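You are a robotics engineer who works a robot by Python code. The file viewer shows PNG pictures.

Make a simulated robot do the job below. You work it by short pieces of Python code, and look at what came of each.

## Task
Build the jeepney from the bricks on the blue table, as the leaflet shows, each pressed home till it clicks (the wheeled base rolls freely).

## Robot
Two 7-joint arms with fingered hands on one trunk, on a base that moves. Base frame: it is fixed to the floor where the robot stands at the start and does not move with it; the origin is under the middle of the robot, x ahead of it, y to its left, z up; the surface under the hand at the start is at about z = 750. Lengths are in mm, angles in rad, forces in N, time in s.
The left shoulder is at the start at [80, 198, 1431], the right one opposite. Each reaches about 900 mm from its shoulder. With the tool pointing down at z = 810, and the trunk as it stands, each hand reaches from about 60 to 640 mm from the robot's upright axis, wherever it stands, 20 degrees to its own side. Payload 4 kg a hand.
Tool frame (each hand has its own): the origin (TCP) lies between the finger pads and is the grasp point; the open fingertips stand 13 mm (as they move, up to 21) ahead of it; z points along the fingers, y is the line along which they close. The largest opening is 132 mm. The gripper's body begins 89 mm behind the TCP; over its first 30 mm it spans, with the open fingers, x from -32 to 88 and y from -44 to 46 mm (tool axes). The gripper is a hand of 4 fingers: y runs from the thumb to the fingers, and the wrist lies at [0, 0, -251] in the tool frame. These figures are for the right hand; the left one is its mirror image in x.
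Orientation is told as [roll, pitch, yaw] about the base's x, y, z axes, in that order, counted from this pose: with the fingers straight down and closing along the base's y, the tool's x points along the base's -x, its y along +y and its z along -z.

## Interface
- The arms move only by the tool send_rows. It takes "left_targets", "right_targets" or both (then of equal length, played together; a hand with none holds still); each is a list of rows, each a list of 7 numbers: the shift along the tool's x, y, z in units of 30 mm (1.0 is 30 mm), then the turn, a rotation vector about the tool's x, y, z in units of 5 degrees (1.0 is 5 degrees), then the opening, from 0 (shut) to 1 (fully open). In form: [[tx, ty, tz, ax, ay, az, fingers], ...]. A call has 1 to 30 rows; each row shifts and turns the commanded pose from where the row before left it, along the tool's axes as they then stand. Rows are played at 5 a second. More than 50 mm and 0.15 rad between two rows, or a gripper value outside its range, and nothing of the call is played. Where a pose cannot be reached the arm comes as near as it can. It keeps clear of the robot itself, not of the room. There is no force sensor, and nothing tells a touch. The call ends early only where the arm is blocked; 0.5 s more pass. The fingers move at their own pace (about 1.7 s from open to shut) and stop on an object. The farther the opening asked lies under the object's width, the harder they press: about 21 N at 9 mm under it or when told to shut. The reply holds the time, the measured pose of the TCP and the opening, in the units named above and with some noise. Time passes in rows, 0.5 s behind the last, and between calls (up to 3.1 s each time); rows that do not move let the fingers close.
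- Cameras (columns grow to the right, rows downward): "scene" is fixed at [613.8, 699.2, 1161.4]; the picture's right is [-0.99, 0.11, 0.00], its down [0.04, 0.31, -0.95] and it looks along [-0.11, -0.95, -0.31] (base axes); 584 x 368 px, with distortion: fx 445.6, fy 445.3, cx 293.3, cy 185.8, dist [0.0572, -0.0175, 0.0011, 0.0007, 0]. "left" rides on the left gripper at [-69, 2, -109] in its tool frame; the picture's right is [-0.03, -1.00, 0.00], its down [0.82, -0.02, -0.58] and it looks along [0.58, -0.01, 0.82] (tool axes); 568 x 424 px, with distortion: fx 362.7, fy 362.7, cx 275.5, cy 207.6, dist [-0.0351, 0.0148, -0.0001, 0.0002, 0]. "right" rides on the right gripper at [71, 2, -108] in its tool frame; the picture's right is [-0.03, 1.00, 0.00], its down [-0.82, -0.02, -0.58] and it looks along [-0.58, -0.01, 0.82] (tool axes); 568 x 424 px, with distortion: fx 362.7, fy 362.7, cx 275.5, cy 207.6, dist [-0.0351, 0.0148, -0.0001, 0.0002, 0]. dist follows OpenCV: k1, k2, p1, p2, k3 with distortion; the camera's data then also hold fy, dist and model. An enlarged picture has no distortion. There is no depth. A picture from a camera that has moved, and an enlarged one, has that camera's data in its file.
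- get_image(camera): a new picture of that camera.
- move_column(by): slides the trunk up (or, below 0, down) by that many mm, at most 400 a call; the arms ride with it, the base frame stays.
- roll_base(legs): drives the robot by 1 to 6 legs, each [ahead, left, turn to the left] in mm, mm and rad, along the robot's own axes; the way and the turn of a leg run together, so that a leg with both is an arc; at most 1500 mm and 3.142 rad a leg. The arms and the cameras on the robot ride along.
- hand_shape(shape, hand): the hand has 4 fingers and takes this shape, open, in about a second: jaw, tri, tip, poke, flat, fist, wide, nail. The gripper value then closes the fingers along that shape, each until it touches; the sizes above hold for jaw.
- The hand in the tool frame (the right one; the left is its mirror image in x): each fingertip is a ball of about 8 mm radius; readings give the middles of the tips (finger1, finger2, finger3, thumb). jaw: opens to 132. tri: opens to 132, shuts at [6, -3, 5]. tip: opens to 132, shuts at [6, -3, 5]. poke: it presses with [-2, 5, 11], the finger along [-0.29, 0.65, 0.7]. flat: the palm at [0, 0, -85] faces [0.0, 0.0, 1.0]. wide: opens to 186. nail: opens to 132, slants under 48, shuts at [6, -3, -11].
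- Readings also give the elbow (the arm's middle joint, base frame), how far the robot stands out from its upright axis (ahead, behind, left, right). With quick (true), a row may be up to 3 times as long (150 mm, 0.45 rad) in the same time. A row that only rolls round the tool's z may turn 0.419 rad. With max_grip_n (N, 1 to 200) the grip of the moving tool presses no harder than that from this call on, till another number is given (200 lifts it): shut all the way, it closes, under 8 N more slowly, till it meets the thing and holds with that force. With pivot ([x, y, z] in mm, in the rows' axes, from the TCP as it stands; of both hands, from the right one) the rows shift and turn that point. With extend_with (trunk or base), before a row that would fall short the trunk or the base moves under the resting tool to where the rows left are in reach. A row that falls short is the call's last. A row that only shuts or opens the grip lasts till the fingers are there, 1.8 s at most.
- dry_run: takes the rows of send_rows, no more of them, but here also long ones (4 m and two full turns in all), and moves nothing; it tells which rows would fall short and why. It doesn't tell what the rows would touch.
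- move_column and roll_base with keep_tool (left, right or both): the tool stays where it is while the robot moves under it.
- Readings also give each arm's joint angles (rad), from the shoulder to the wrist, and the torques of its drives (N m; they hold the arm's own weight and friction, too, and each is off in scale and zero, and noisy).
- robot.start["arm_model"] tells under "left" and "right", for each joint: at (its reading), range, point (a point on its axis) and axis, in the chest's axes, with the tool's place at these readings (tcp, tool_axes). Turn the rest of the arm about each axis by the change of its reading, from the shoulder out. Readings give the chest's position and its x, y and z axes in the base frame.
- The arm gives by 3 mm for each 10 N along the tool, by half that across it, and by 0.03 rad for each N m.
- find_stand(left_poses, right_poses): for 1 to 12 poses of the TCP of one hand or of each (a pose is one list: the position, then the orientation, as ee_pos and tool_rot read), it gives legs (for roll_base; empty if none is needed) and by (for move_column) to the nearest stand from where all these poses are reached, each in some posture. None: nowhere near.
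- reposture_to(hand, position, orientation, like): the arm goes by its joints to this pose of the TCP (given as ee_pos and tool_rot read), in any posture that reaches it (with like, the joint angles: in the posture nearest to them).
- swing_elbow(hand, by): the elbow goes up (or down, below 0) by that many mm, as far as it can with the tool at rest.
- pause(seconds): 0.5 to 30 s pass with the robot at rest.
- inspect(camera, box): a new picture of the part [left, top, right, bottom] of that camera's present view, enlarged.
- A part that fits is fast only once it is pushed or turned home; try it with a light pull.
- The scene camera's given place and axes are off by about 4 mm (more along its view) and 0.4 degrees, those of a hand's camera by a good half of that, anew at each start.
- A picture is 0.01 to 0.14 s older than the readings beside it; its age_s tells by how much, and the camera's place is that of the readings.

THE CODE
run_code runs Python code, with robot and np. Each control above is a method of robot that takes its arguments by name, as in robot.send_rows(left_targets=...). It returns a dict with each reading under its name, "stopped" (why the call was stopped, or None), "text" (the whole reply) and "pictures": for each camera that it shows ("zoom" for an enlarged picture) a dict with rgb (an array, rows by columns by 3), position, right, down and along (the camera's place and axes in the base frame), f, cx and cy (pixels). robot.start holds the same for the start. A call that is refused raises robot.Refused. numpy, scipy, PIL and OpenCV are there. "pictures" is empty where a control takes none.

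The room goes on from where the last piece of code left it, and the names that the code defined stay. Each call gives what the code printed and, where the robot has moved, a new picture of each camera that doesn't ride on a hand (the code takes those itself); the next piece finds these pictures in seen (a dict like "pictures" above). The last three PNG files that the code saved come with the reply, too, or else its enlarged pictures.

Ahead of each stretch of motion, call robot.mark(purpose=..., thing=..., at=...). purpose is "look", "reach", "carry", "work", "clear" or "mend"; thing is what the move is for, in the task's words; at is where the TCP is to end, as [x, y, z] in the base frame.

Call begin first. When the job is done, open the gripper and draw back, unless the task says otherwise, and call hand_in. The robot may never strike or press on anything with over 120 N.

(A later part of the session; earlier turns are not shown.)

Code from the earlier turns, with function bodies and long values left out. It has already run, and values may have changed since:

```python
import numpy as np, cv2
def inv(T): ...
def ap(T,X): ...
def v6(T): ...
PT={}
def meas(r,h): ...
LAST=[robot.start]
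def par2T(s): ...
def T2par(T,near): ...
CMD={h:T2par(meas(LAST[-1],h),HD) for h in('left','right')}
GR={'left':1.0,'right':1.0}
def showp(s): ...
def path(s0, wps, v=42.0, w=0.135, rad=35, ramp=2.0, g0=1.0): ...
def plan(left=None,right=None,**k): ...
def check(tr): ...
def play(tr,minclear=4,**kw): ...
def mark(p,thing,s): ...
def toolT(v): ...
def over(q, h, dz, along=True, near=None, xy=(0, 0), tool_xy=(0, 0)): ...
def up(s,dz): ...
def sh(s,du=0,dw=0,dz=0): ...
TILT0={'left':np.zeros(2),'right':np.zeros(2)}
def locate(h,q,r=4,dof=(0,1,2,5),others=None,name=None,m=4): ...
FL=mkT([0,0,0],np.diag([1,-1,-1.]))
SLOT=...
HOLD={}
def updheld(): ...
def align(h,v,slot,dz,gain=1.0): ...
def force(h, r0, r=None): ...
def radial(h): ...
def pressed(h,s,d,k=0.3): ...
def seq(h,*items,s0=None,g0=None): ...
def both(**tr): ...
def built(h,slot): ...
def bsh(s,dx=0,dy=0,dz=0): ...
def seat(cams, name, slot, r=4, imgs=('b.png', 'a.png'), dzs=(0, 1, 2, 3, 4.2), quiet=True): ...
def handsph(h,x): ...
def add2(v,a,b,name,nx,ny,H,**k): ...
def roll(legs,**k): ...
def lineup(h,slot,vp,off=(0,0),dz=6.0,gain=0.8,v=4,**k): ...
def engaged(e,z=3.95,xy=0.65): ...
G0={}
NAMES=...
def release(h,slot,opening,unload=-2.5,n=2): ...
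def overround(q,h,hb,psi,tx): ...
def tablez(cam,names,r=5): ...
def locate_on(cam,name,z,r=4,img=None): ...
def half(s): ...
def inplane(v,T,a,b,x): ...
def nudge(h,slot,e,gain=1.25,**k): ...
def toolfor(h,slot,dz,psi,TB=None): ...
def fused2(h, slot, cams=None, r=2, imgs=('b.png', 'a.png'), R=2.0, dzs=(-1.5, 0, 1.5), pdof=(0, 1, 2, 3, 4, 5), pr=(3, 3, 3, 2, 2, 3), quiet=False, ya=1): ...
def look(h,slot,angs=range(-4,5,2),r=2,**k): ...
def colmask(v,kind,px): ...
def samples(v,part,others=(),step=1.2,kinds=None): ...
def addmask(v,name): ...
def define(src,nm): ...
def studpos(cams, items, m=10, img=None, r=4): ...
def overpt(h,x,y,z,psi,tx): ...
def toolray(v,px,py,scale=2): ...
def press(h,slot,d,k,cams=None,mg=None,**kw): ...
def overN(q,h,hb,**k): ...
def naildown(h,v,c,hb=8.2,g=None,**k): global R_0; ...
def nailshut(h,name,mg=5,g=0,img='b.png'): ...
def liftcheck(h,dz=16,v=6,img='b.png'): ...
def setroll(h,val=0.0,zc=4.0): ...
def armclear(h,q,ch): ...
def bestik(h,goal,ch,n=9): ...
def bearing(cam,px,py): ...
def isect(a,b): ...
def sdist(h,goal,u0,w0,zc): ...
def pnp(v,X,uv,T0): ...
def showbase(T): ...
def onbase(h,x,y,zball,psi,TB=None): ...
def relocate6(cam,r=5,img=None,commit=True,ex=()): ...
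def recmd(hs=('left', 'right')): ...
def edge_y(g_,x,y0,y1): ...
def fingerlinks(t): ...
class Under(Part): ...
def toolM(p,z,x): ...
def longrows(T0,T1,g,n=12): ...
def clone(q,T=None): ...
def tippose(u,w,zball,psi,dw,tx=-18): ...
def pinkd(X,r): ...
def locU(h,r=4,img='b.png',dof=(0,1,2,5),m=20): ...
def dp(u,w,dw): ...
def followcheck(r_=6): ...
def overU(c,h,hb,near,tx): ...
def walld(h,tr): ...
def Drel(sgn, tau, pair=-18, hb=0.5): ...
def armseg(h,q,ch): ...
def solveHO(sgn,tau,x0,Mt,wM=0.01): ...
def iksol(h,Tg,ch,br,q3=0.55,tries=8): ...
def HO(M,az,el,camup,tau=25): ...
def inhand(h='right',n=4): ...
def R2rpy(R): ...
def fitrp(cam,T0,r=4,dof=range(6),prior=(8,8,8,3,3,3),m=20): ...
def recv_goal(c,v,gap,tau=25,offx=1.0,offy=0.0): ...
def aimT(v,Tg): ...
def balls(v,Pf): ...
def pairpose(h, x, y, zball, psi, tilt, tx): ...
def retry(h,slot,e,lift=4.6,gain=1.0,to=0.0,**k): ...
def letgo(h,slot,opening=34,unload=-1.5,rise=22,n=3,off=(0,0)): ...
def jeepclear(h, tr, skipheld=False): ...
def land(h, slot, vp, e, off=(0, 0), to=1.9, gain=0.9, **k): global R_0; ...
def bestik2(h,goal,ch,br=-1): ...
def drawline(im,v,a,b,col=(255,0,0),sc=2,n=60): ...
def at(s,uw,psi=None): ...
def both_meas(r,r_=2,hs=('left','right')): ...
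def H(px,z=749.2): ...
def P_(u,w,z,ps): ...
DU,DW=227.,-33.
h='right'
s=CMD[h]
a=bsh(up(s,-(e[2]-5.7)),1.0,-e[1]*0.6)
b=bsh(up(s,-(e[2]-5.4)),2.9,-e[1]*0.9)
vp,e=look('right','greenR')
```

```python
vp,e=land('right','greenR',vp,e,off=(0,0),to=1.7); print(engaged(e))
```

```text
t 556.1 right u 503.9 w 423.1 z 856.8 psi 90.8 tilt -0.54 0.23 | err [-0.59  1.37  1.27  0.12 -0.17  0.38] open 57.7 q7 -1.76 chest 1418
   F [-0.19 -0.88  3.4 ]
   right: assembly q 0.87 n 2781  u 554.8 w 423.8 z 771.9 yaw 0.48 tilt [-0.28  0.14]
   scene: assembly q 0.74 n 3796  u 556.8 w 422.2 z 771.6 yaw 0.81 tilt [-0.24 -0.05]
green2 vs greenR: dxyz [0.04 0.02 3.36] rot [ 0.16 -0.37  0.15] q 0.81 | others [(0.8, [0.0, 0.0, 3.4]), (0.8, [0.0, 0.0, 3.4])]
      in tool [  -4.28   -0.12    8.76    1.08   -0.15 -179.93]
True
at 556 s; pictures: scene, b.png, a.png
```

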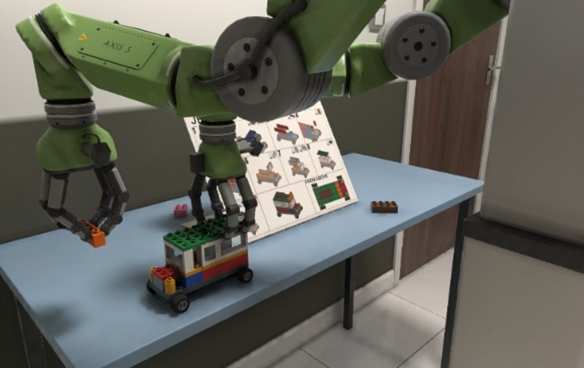

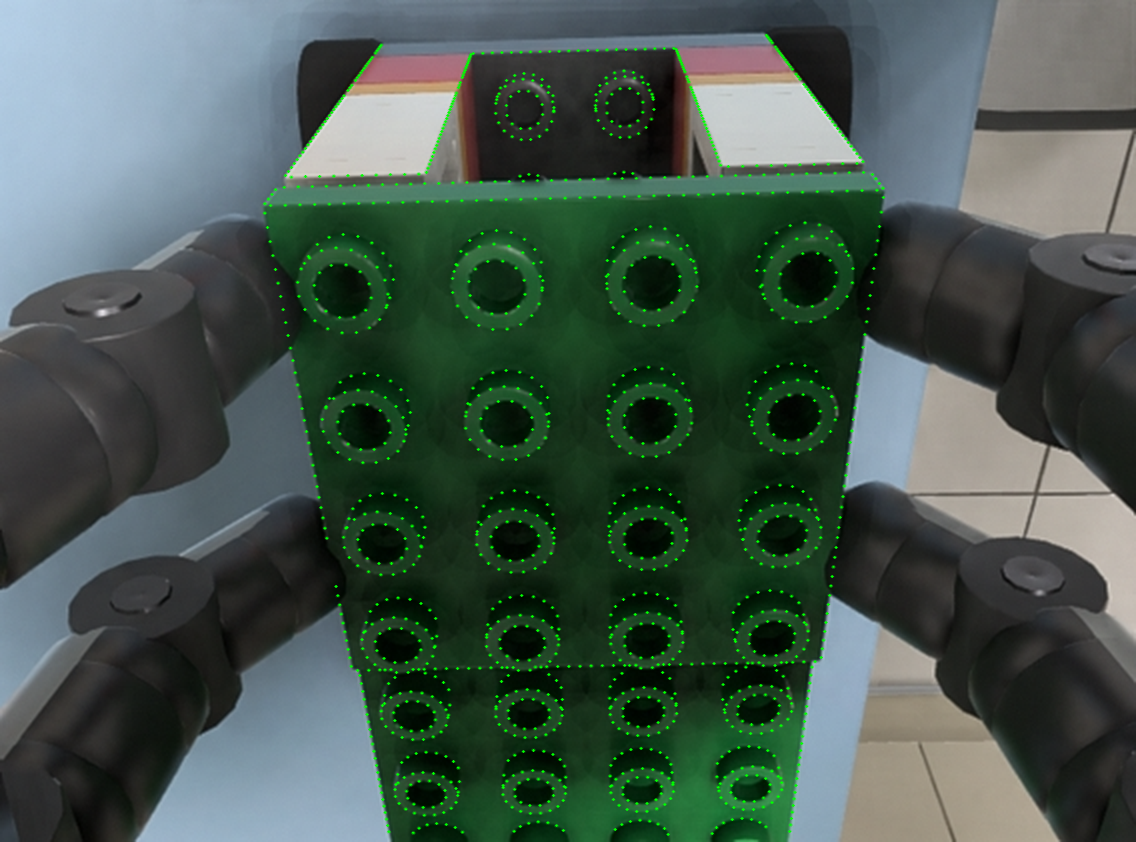

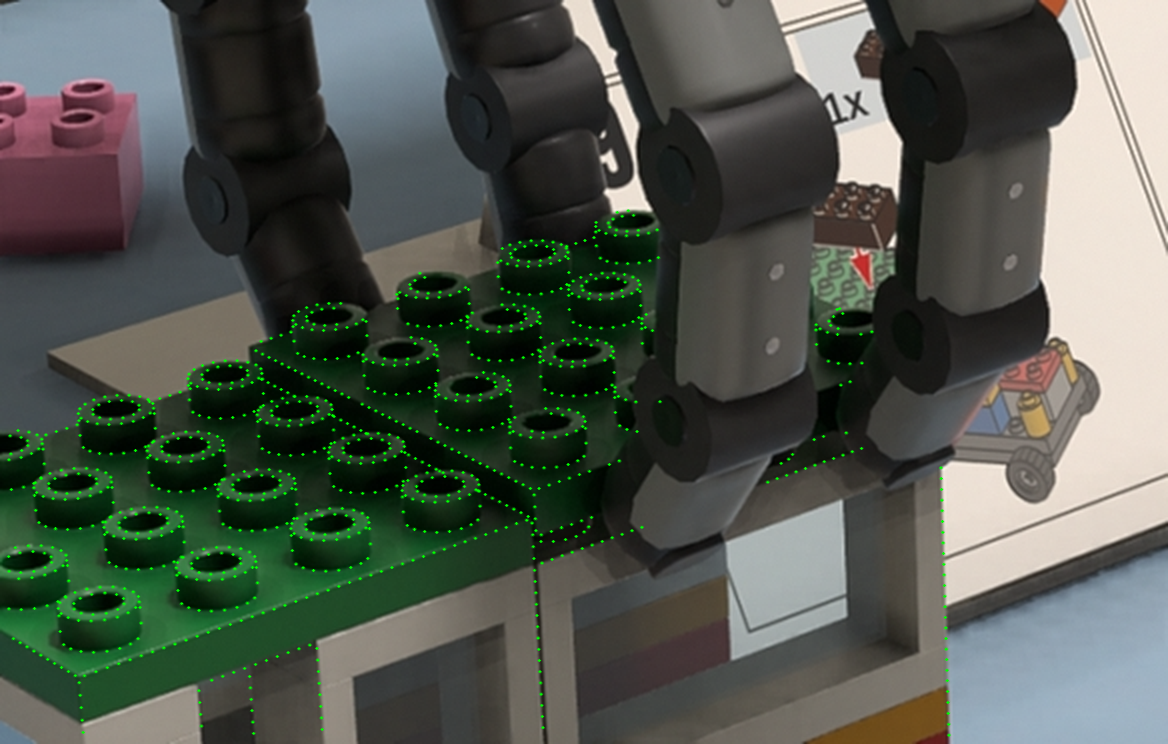

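```python
h='right'; a=up(G0[h],3.5); b=bsh(up(a,20.5),4.6,0)
mark('work',NAMES['greenR']+' (press home)',up(a,12))
HOLD.pop(h)
r=play(both(right=seq(h,('move',[(a,dict(v=4))]),('grip',76,2),('move',[(b,dict(v=8))]),('grip',32,3))))
vp,e=seat([h,'scene'],'green2','greenR',dzs=(2,3,4.2))
tp=ap(inv(PT['base'].T@SLOT['greenR'])@toolT(vp),np.array(r['right_fingertips'])); print(tp.round(1).tolist(),tp.mean(0))
```

```text
t 560.5 right u 509.1 w 423.1 z 877.7 psi 90.8 tilt -0.61 0.32 | err [-0.05  1.41 -0.12  0.12 -0.24  0.47] open 31.4 q7 -1.72 chest 1418
   right: assembly q 0.86 n 2545  u 552.3 w 425.4 z 772.2 yaw 0.43 tilt [-0.29  0.07]
   scene: assembly q 0.75 n 3748  u 556.1 w 422.7 z 771.3 yaw 0.85 tilt [-0.28  0.02]
green2 in greenR: dxyz [0.06 0.07 3.3 ] rot [ 0.22 -0.33  0.18] q 0.77 corner gaps [3.61 3.36 3.24 2.99]
      in tool [   0.47    0.12   29.21    1.2    -0.16 -179.96]
[[-17.5, 23.3, 26.9], [18.0, 22.8, 27.4], [19.0, -22.6, 26.8], [-19.0, -24.0, 27.0]] [ 0.14 -0.13 27.03]
at 560 s; pictures: scene, b.png, a.png
```

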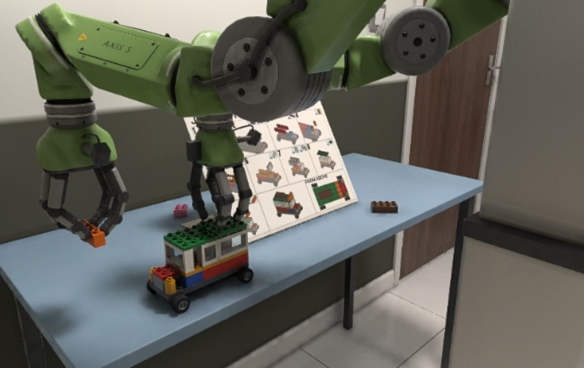

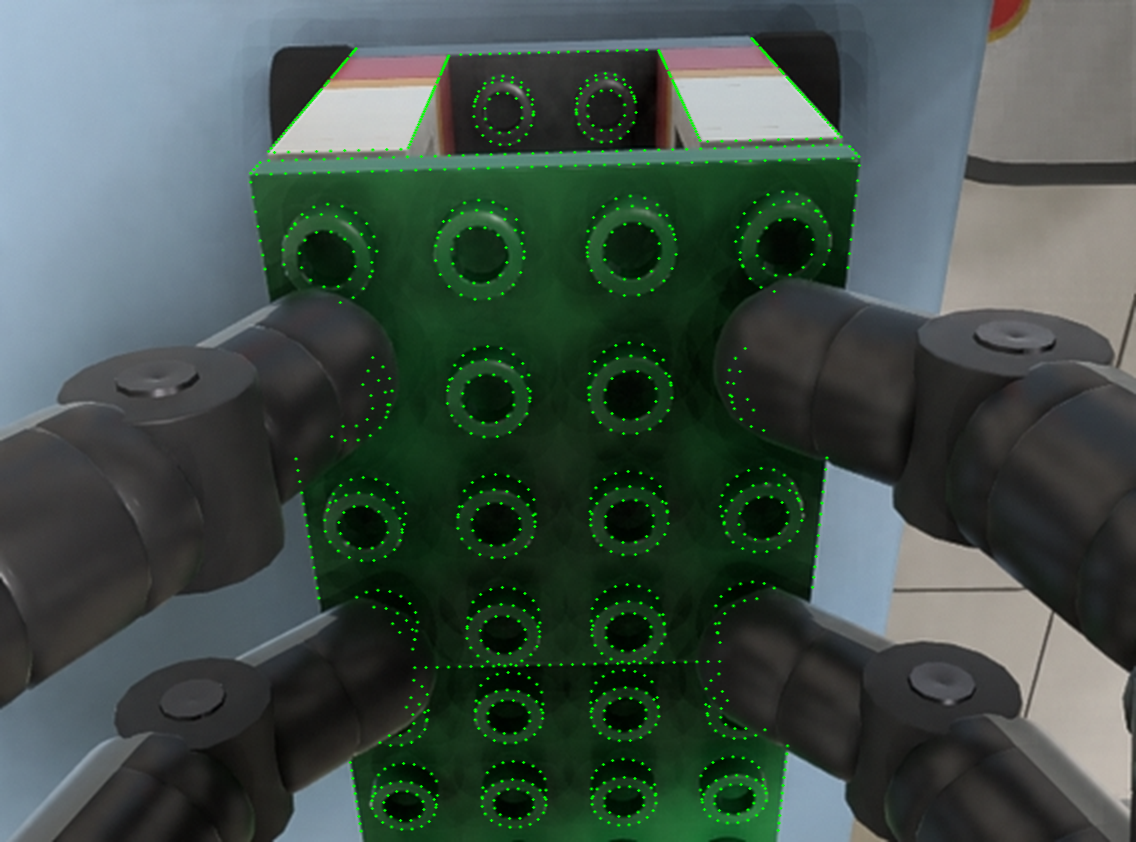

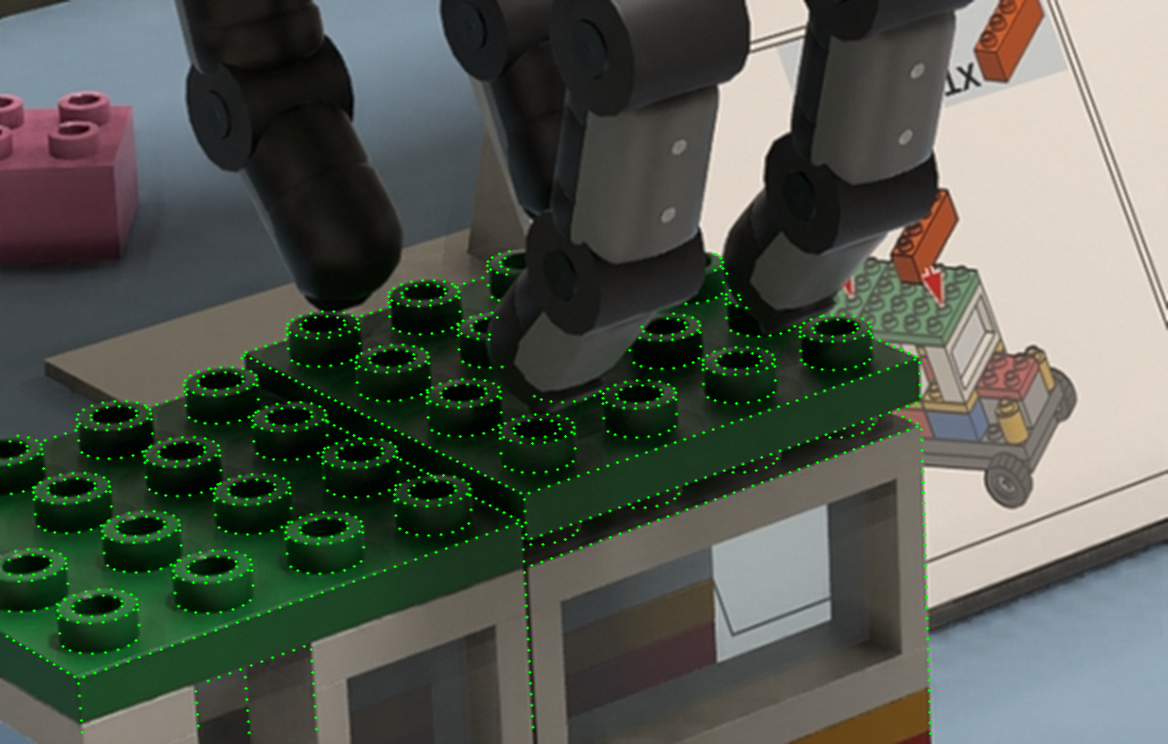

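```python
R_0=LAST[-1]; h='right'
T0R=up(CMD[h],-4.9)
r=play(plan(right=[(T0R,dict(v=3.5,r=0)),(pressed(h,T0R,9,0.26),dict(v=3.5))])); F=force(h,R_0); print('F',F,r['right_fingertips'], radial(h))
vp,e=seat([h,'scene'],'green2','greenR',dzs=(0,1,2,3))
```

```text
t 562.3 right u 509.5 w 423.7 z 870.9 psi 90.9 tilt -0.57 -0.01 | err [ 2.07  3.63  6.98  0.18 -0.2   0.14] open 33.1 q7 -1.73 chest 1419
F [ 0.04  0.02 17.54] [[18.8, 23.7, 5.6], [-18.5, 24.2, 4.8], [-18.2, -22.6, 5.5], [19.8, -23.8, 5.6]] [0.72 0.7 ]
   right: assembly q 0.87 n 2562  u 553.7 w 424.1 z 771.1 yaw 0.44 tilt [-0.23  0.08]
   scene: assembly q 0.75 n 3849  u 557.1 w 422.5 z 771.4 yaw 0.85 tilt [-0.27  0.02]
green2 in greenR: dxyz [0.03 0.03 1.41] rot [-0.63  0.15  0.2 ] q 0.76 corner gaps [0.98 1.68 1.14 1.85]
      in tool [   0.42    0.23   26.17   -0.06    0.57 -179.96]
at 562 s; pictures: scene, b.png, a.png
```

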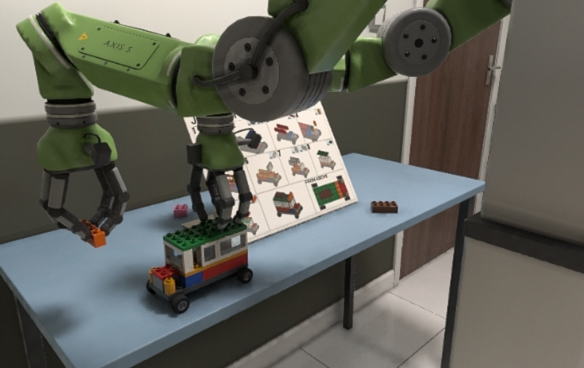

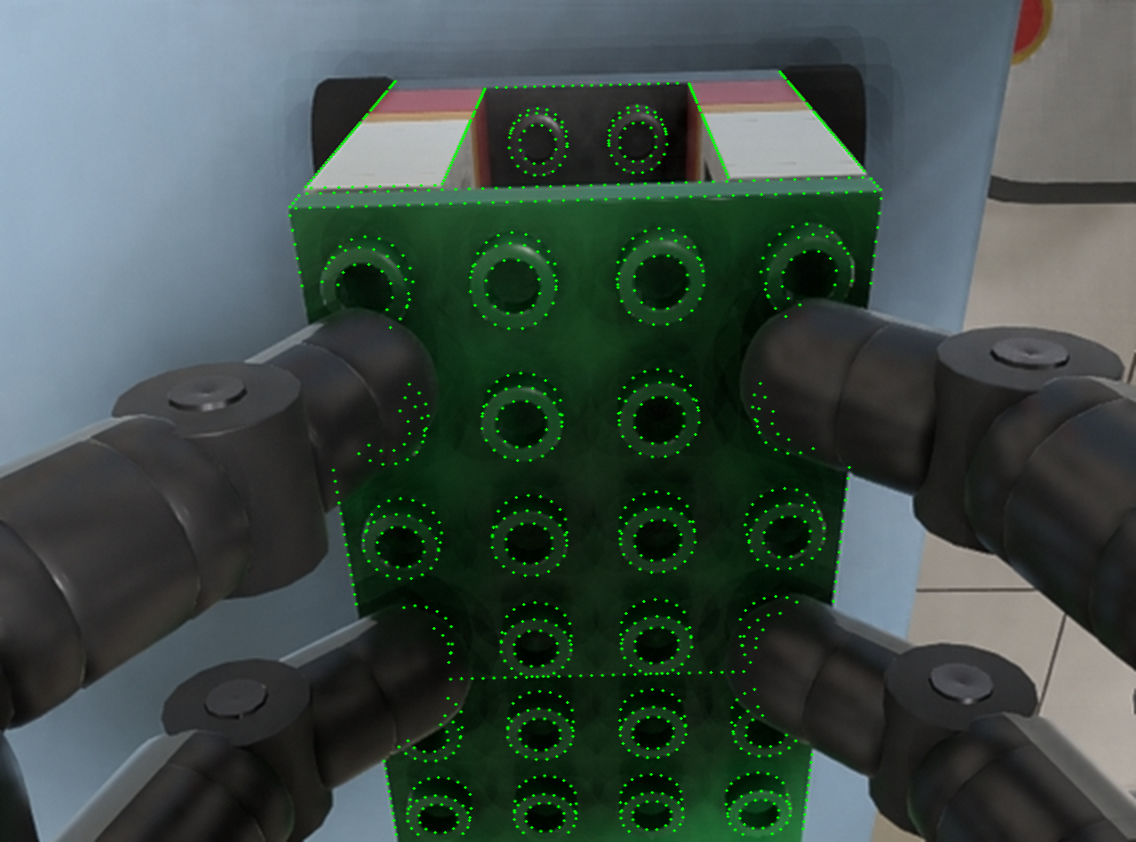

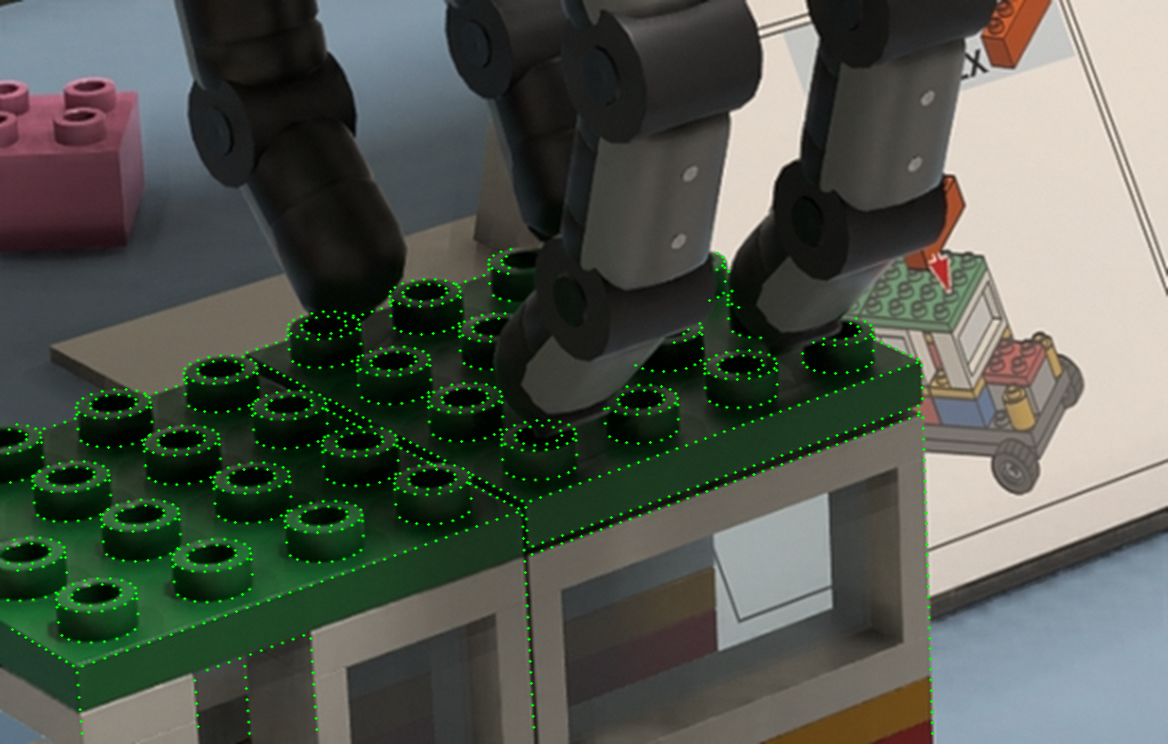

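```python
r=play(plan(right=[(pressed(h,T0R,18,0.26),dict(v=3.5))])); F=force(h,R_0); print('F',F,r['right_fingertips'])
vp,e=seat([h,'scene'],'green2','greenR',dzs=(0,1,2,3))
```

```text
t 563.8 right u 510.1 w 422.7 z 870.6 psi 90.7 tilt -0.35 -0.49 | err [ 4.3   4.19 15.68  0.06  0.03 -0.34] open 31.7 q7 -1.74 chest 1418
F [-0.62 -4.05 34.23] [[18.1, 23.2, 4.9], [-18.2, 22.7, 4.3], [-17.8, -24.8, 5.8], [17.7, -23.5, 4.6]]
   right: assembly q 0.87 n 2478  u 555.5 w 425.0 z 772.0 yaw 0.61 tilt [-0.3   0.07]
   scene: assembly q 0.75 n 3861  u 557.8 w 422.5 z 771.4 yaw 0.89 tilt [-0.26  0.01]
green2 in greenR: dxyz [ 0.06  0.05 -0.17] rot [ 0.25 -0.07  0.24] q 0.76 corner gaps [ 0.01 -0.26 -0.07 -0.34]
      in tool [   0.42   -0.72   26.52   -0.35   -0.8  -179.96]
at 564 s; pictures: scene, b.png, a.png
```

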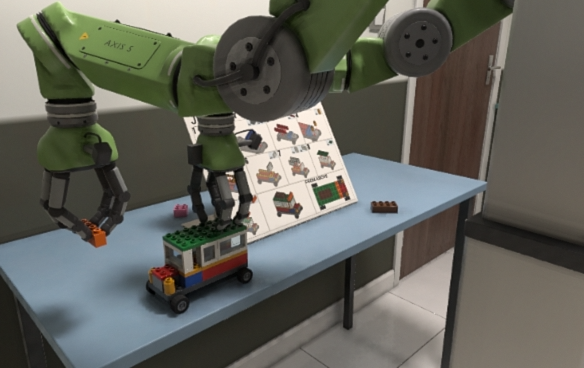

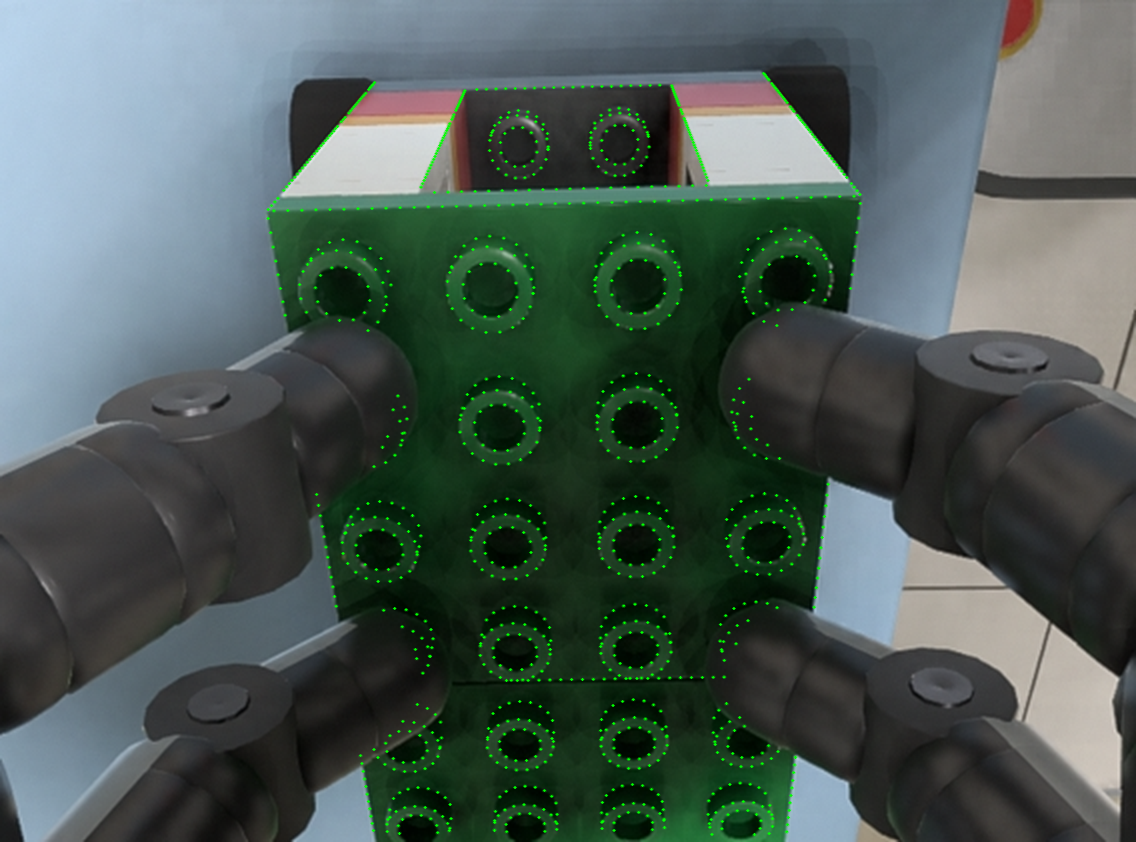

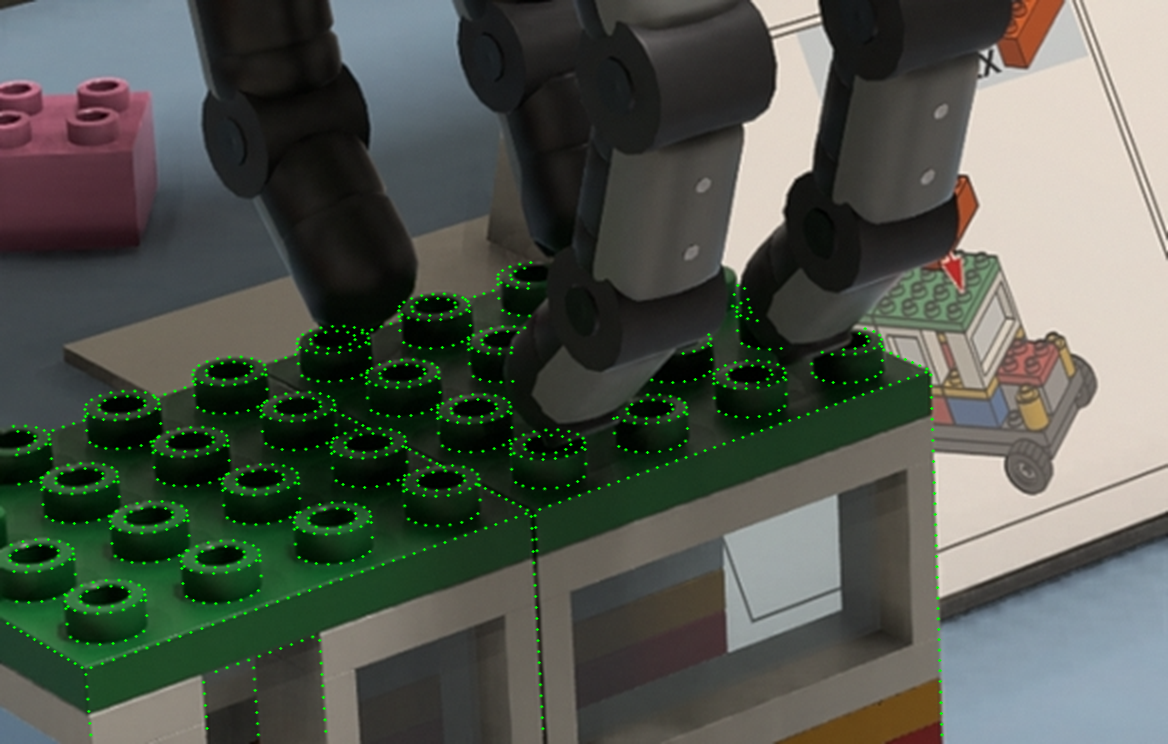

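```python
built('green2','greenR'); updheld()
vb,cb=locate('scene',PT['brown'],r=6)
s=CMD['right']
gB=over(PT['brown'],'right',17.6+24,near=45); gB[4:]=TILT0['right']; print(showp(gB))
def P_(u,w,z,ps): x=at(s,(u,w),ps); x[2]=z; x[4:]=0; return x
wR=[(up(T0R,-2),dict(v=8,r=0)),(up(T0R,22),dict(v=14,r=12)),(P_(350,455,885,80),dict(v=32,r=60,g=45/132)),(P_(190,462,850,65),dict(v=30,r=70,g=56/132)),(P_(50,428,815,48),dict(v=28,r=30)),(gB,dict(v=18))]
hovL=toolfor('left','orange',13,180); print(showp(hovL))
tR=path(CMD['right'],wR,g0=GR['right'])
tL=seq('left',('wait',7),('move',[(up(sh(hovL,30,4),12),dict(v=12,r=20)),(hovL,dict(v=8))]))
tr=both(right=tR,left=tL); check(tr); print(min(jeepclear('left',tr['left'])),jeepclear('right',tr['right'])[:12])
mark('reach',NAMES['brown'],gB)
r=play(tr); print(r['left_joint angles'],r['right_joint angles'])
vb,cb=locate('right',PT['brown'],r=6,name='c.png',m=20); print(v6(inv(toolT(vb))@cb.T@FL))
vp,e=look('left','orange',r=6)
```

```text
scene brown   u 17.0 w 420.6 z 747.4  yaw(vs u) 135.7 n 818 inl 0.75 rms 0.43 | in tool 
u 18.2 w 419.8 z 794.7 psi 45.6 tilt 0.00 0.00
u 596.6 w 422.8 z 887.7 psi 179.2 tilt -0.18 0.25
right 24 rows; clearance leaflet/other hand (np.float64(38.5), np.float64(103.7))
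left 24 rows; clearance leaflet/other hand (np.float64(170.0), np.float64(103.7))
every row is in reach
left fingertips at the last pose, as now bent (base frame): [[708.0, 29.0, 884.0], [731.0, 0.0, 884.0], [751.0, 15.0, 883.0], [729.0, 43.0, 883.0]]
right fingertips at the last pose, as now bent (base frame): [[252.0, -300.0, 794.0], [287.0, -304.0, 794.0], [281.0, -351.0, 794.0], [246.0, -346.0, 794.0]]
9.0 [np.float64(-9.0), np.float64(-7.1), np.float64(0.3), np.float64(13.5), np.float64(23.8), np.float64(21.9), np.float64(28.0), np.float64(49.7), np.float64(75.5), np.float64(101.3), np.float64(125.8), np.float64(150.5)]
t 569.8 right u 17.8 w 418.6 z 798.4 psi 45.4 tilt 0.01 0.52 | err [-0.38 -1.16  3.73 -0.24  0.01  0.52] open 55.1 q7 -2.39 chest 1418
t 569.8 left u 597.2 w 422.7 z 888.4 psi 179.3 tilt -0.77 0.36 | err [ 0.64 -0.14  0.73  0.12 -0.58  0.11] open 12.6 q7 -0.88 chest 1418
[0.007, -0.641, 0.965, 1.374, 0.723, -2.087, -0.878] [0.557, -0.354, 0.817, 0.976, 0.52, -1.726, -2.389]
right brown   u 16.8 w 420.1 z 748.8  yaw(vs u) 135.5 n 799 inl 0.83 rms 0.35 | in tool [-2.74  0.94 50.28]
[-2.74  0.94 50.28  0.   -0.5  -0.15]
   left: assembly q 0.76 n 3400  u 555.0 w 423.0 z 772.4 yaw 0.73 tilt [ 0.09 -0.02]
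   scene: assembly q 0.73 n 5007  u 554.9 w 423.1 z 771.0 yaw 0.76 tilt [-0.27 -0.11]
orange vs orange: dxyz [ 1.8  -1.75 13.12] rot [0.02 0.99 0.09] q 0.76 | others [(0.76, [1.8, -1.7, 13.1]), (0.76, [1.8, -1.7, 13.1])]
      in tool [ 0.41  0.86 21.51 -0.26 -0.41 -1.33]
at 570 s; pictures: scene, c.png, b.png, a.png
```

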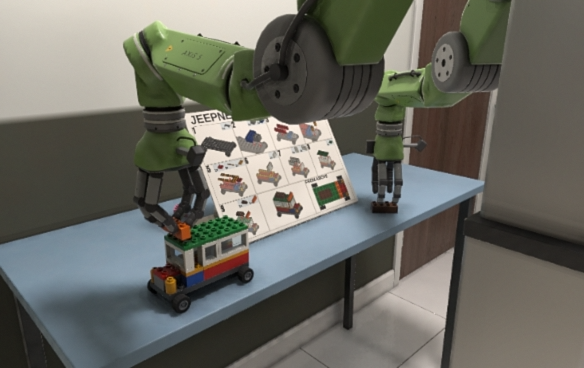

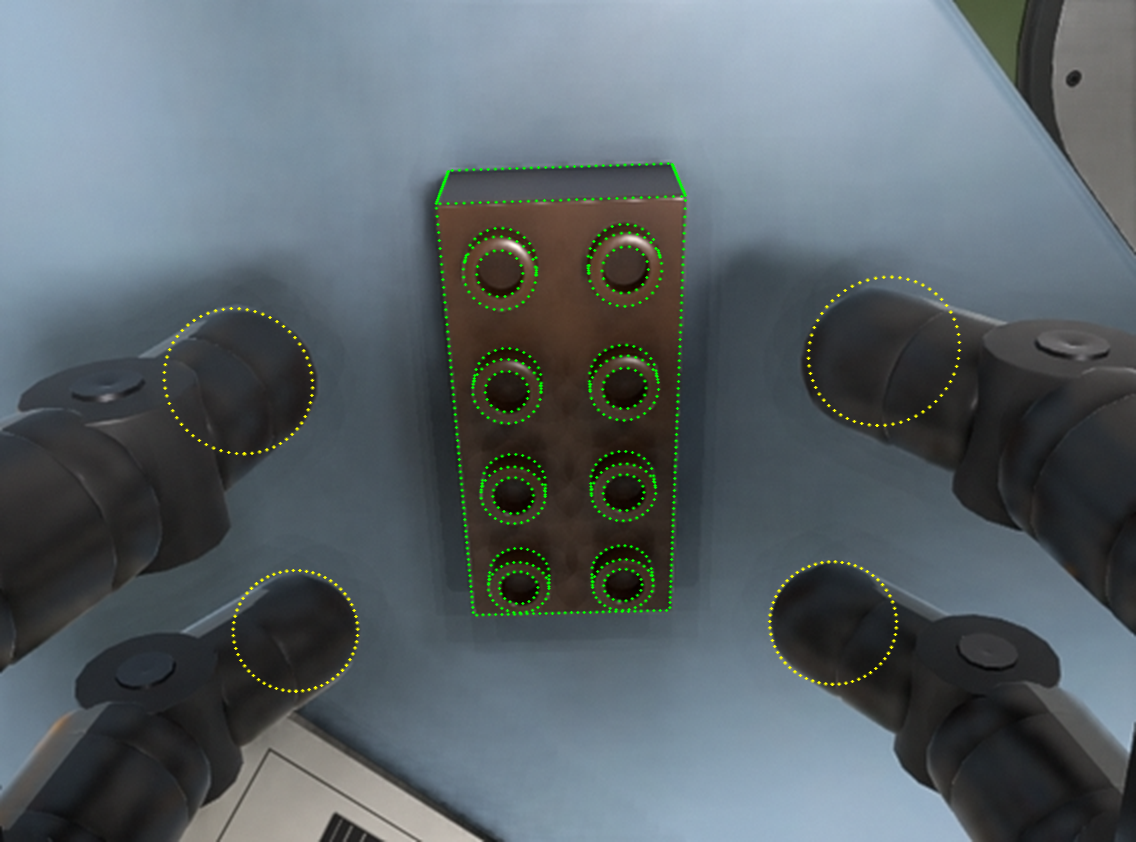

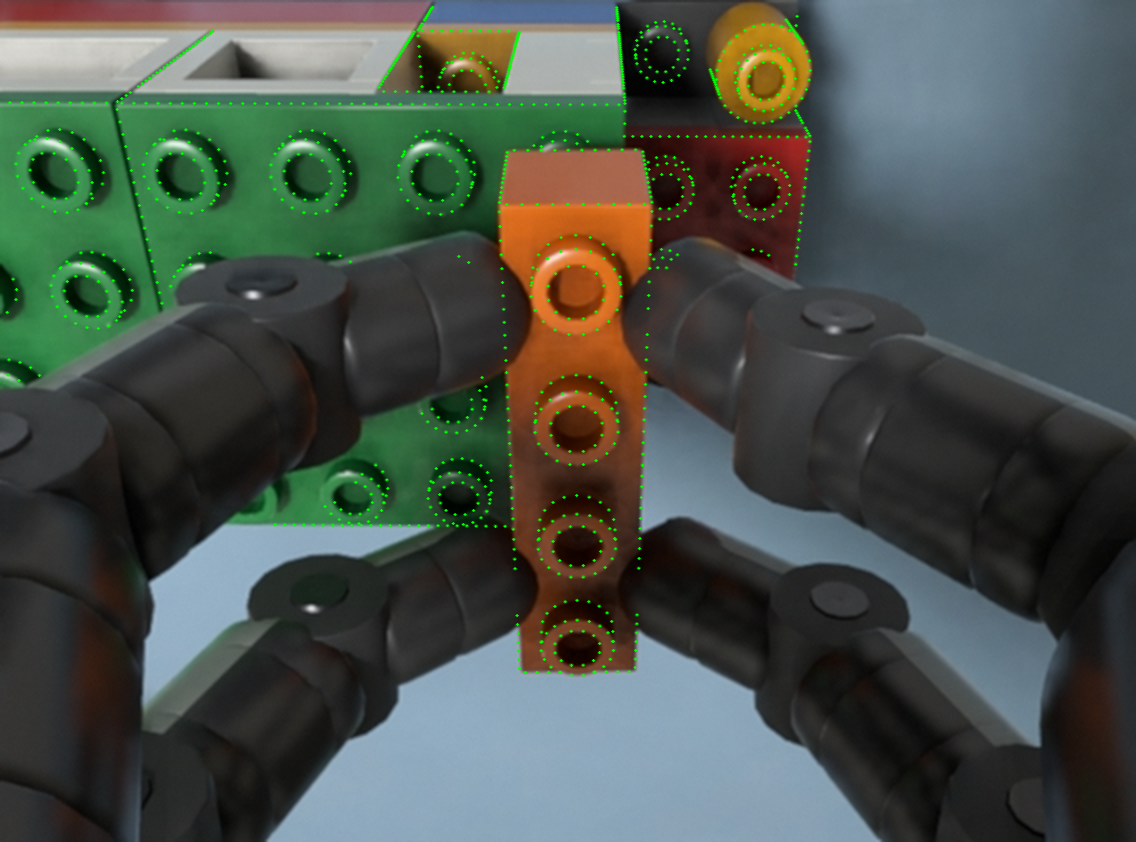

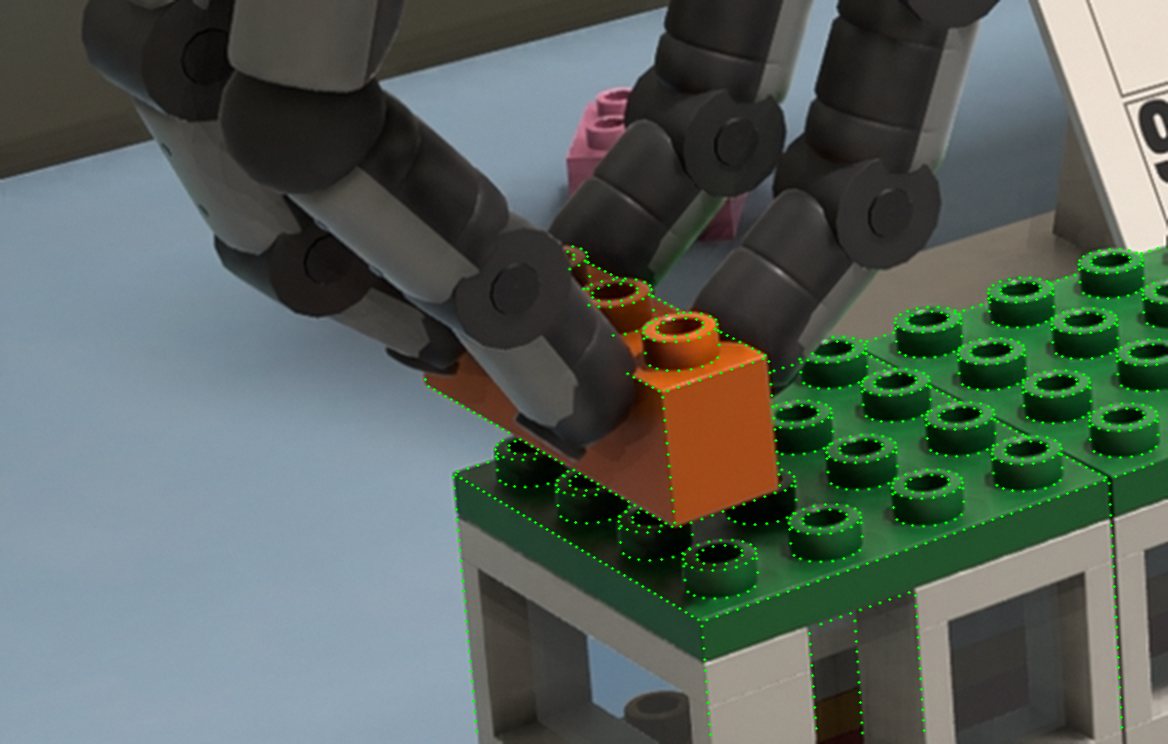

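```python
PT['brown'].T=cb.T.copy()
eb=v6(inv(toolT(vb))@cb.T@FL); gB=CMD['right'].copy(); gB[:3]+=par2T(gB)[:3,:3]@np.array([eb[0],eb[1],eb[2]-22.3])
gL=align('left',vp,'orange',6.0,1.0)
mark('carry',NAMES['orange'],gL)
r=play(plan(left=[(gL,dict(v=4))],right=[(gB,dict(v=10))],w=0.06))
vb,cb=locate('right',PT['brown'],r=3,name='c.png',m=20); print(v6(inv(toolT(vb))@cb.T@FL))
vp,e=look('left','orange')
```

```text
t 571.0 left u 593.7 w 420.9 z 880.4 psi 179.3 tilt -0.20 -0.50 | err [-0.76 -0.12 -0.17  0.22 -0.61  0.03] open 12.6 q7 -0.87 chest 1418
t 571.0 right u 18.4 w 420.8 z 771.4 psi 45.5 tilt 0.01 0.52 | err [-2.48 -0.26  4.71 -0.13  0.01  0.52] open 55.1 q7 -2.43 chest 1418
right brown   u 16.9 w 418.6 z 750.2  yaw(vs u) 135.6 n 798 inl 0.79 rms 0.38 | in tool [-0.61  1.12 22.81]
[-0.61  1.12 22.81 -0.06 -0.41 -0.2 ]
   left: assembly q 0.74 n 3264  u 555.8 w 422.4 z 771.7 yaw 0.76 tilt [ 0.04 -0.09]
   scene: assembly q 0.73 n 4613  u 555.0 w 423.1 z 771.0 yaw 0.80 tilt [-0.28 -0.11]
orange vs orange: dxyz [-0.14 -0.17  6.17] rot [-0.07 -0.01  0.06] q 0.76 | others [(0.76, [-0.1, -0.2, 6.2]), (0.76, [-0.1, -0.2, 6.2])]
      in tool [ 0.39  0.87 21.54 -0.35 -0.51 -1.33]
at 571 s; pictures: scene, c.png, b.png, a.png
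```

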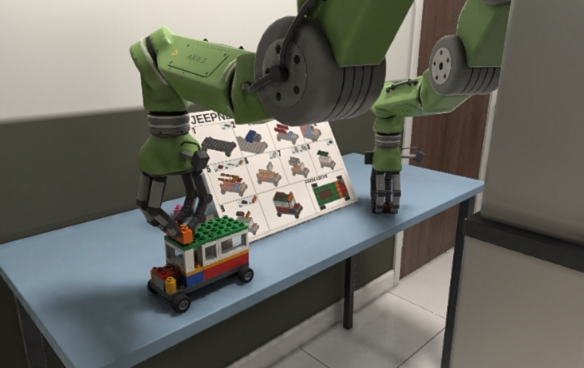

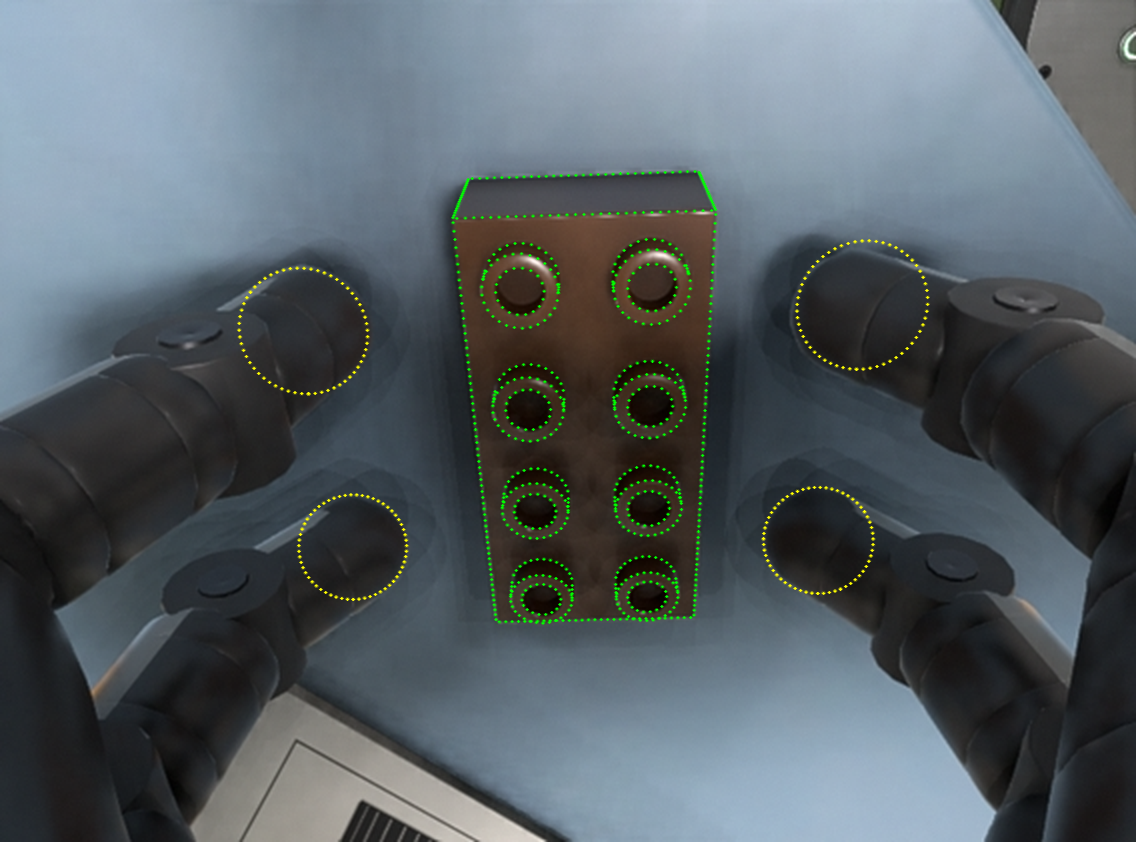

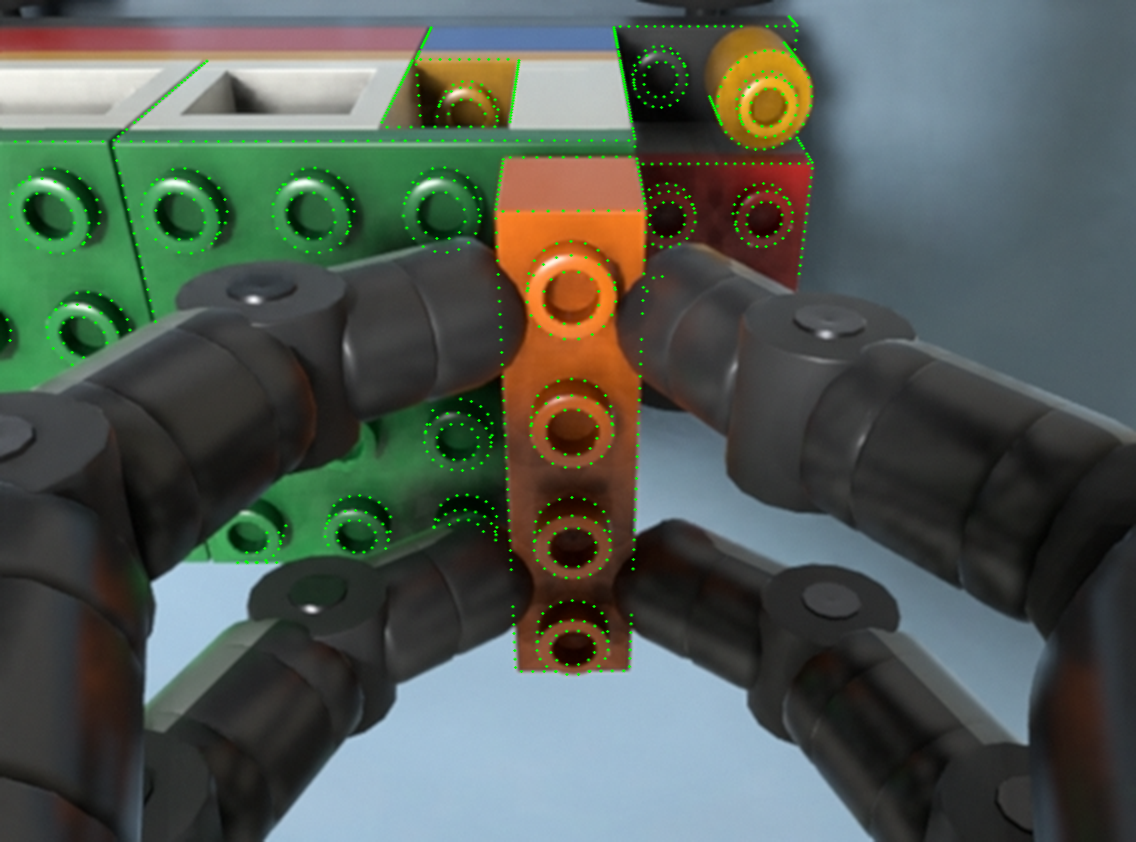

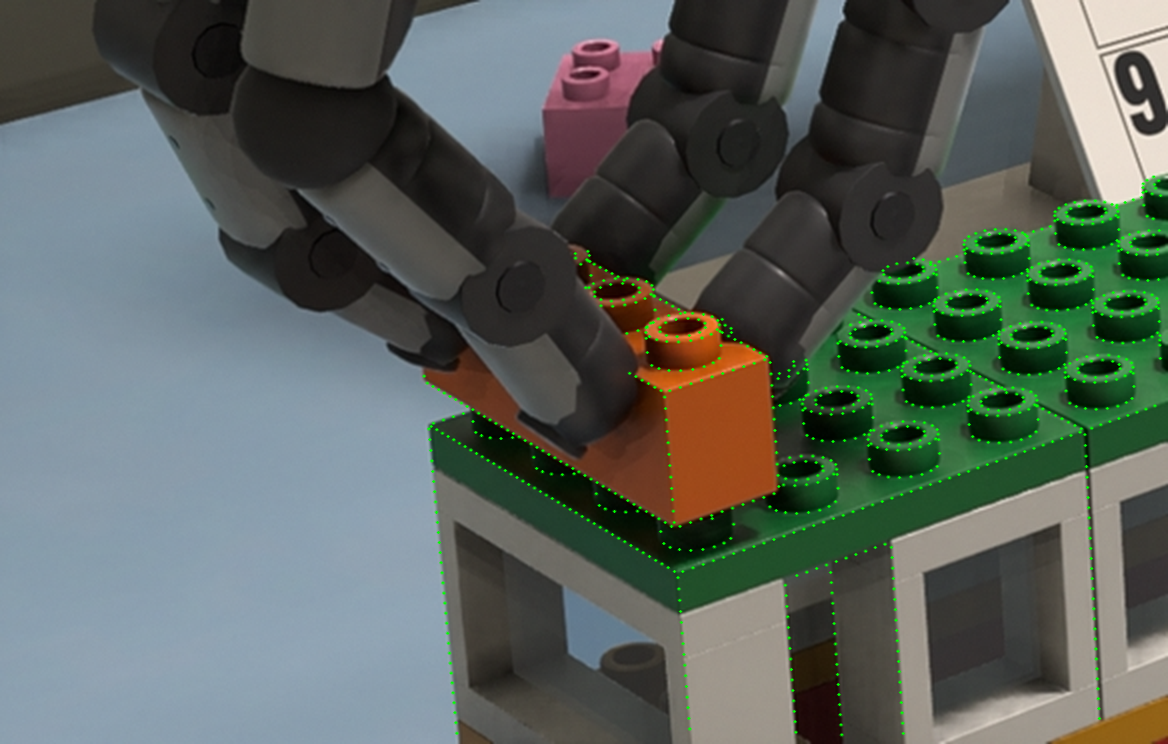

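```python
h='left'; R_0=LAST[-1]; s=bsh(CMD[h],-0.9*e[0],-0.9*e[1]); s[3]-=np.radians(e[5])*0.7; g0=up(s,-e[2]); G0[h]=g0
mark('work',NAMES['orange']+' (press home)',g0)
eb=v6(inv(toolT(vb))@cb.T@FL); gB=CMD['right'].copy(); gB[:3]+=par2T(gB)[:3,:3]@np.array([eb[0],eb[1],eb[2]-22.3])
tL=path(CMD[h],[(up(g0,max(4.9,e[2]-0.6)),dict(v=0.8,r=0)),(up(g0,1.9),dict(v=1.3))],g0=GR[h])
tR=seq('right',('move',[(gB,dict(v=2))]),('grip',18,4))
r=play(both(left=tL,right=tR),max_grip_n=200); print('F',force(h,R_0))
vb,cb=locate('right',PT['brown'],r=2,name='c.png',m=20,dof=range(6)); print(v6(inv(toolT(vb))@cb.T@FL),r['right_fingertips'])
vp,e=look('left','orange'); print(engaged(e))
```

```text
t 572.7 left u 593.7 w 421.7 z 878.5 psi 179.3 tilt -0.20 -0.50 | err [-0.84  0.82  2.2   0.26 -0.61  0.03] open 12.6 q7 -0.88 chest 1418
t 572.7 right u 20.4 w 420.3 z 769.0 psi 45.4 tilt 0.01 0.52 | err [-1.71 -0.38  2.82 -0.24  0.01  0.52] open 28.4 q7 -2.42 chest 1418
F [-0.24 -1.51  3.6 ]
right brown   u 18.6 w 418.9 z 750.2  yaw(vs u) 134.6 n 780 inl 0.76 rms 0.41 | in tool [-0.05  0.47 20.48]
[-0.05  0.47 20.48  0.43 -0.49  0.73] [[18.4, 21.0, 4.2], [-18.2, 21.4, 3.4], [-17.8, -19.5, 2.9], [17.9, -20.0, 4.2]]
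   left: assembly q 0.73 n 3162  u 553.4 w 423.5 z 771.5 yaw 0.80 tilt [0.11 0.01]
   scene: assembly q 0.73 n 4552  u 555.1 w 423.0 z 771.0 yaw 0.89 tilt [-0.27 -0.1 ]
orange vs orange: dxyz [-0.08 -0.19  3.25] rot [ 0.07  0.01 -0.15] q 0.78 | others [(0.78, [-0.1, -0.2, 3.2]), (0.78, [-0.1, -0.2, 3.2])]
      in tool [ 0.32  0.89 21.38 -0.37 -0.65 -1.3 ]
True
at 573 s; pictures: scene, c.png, b.png, a.png
```

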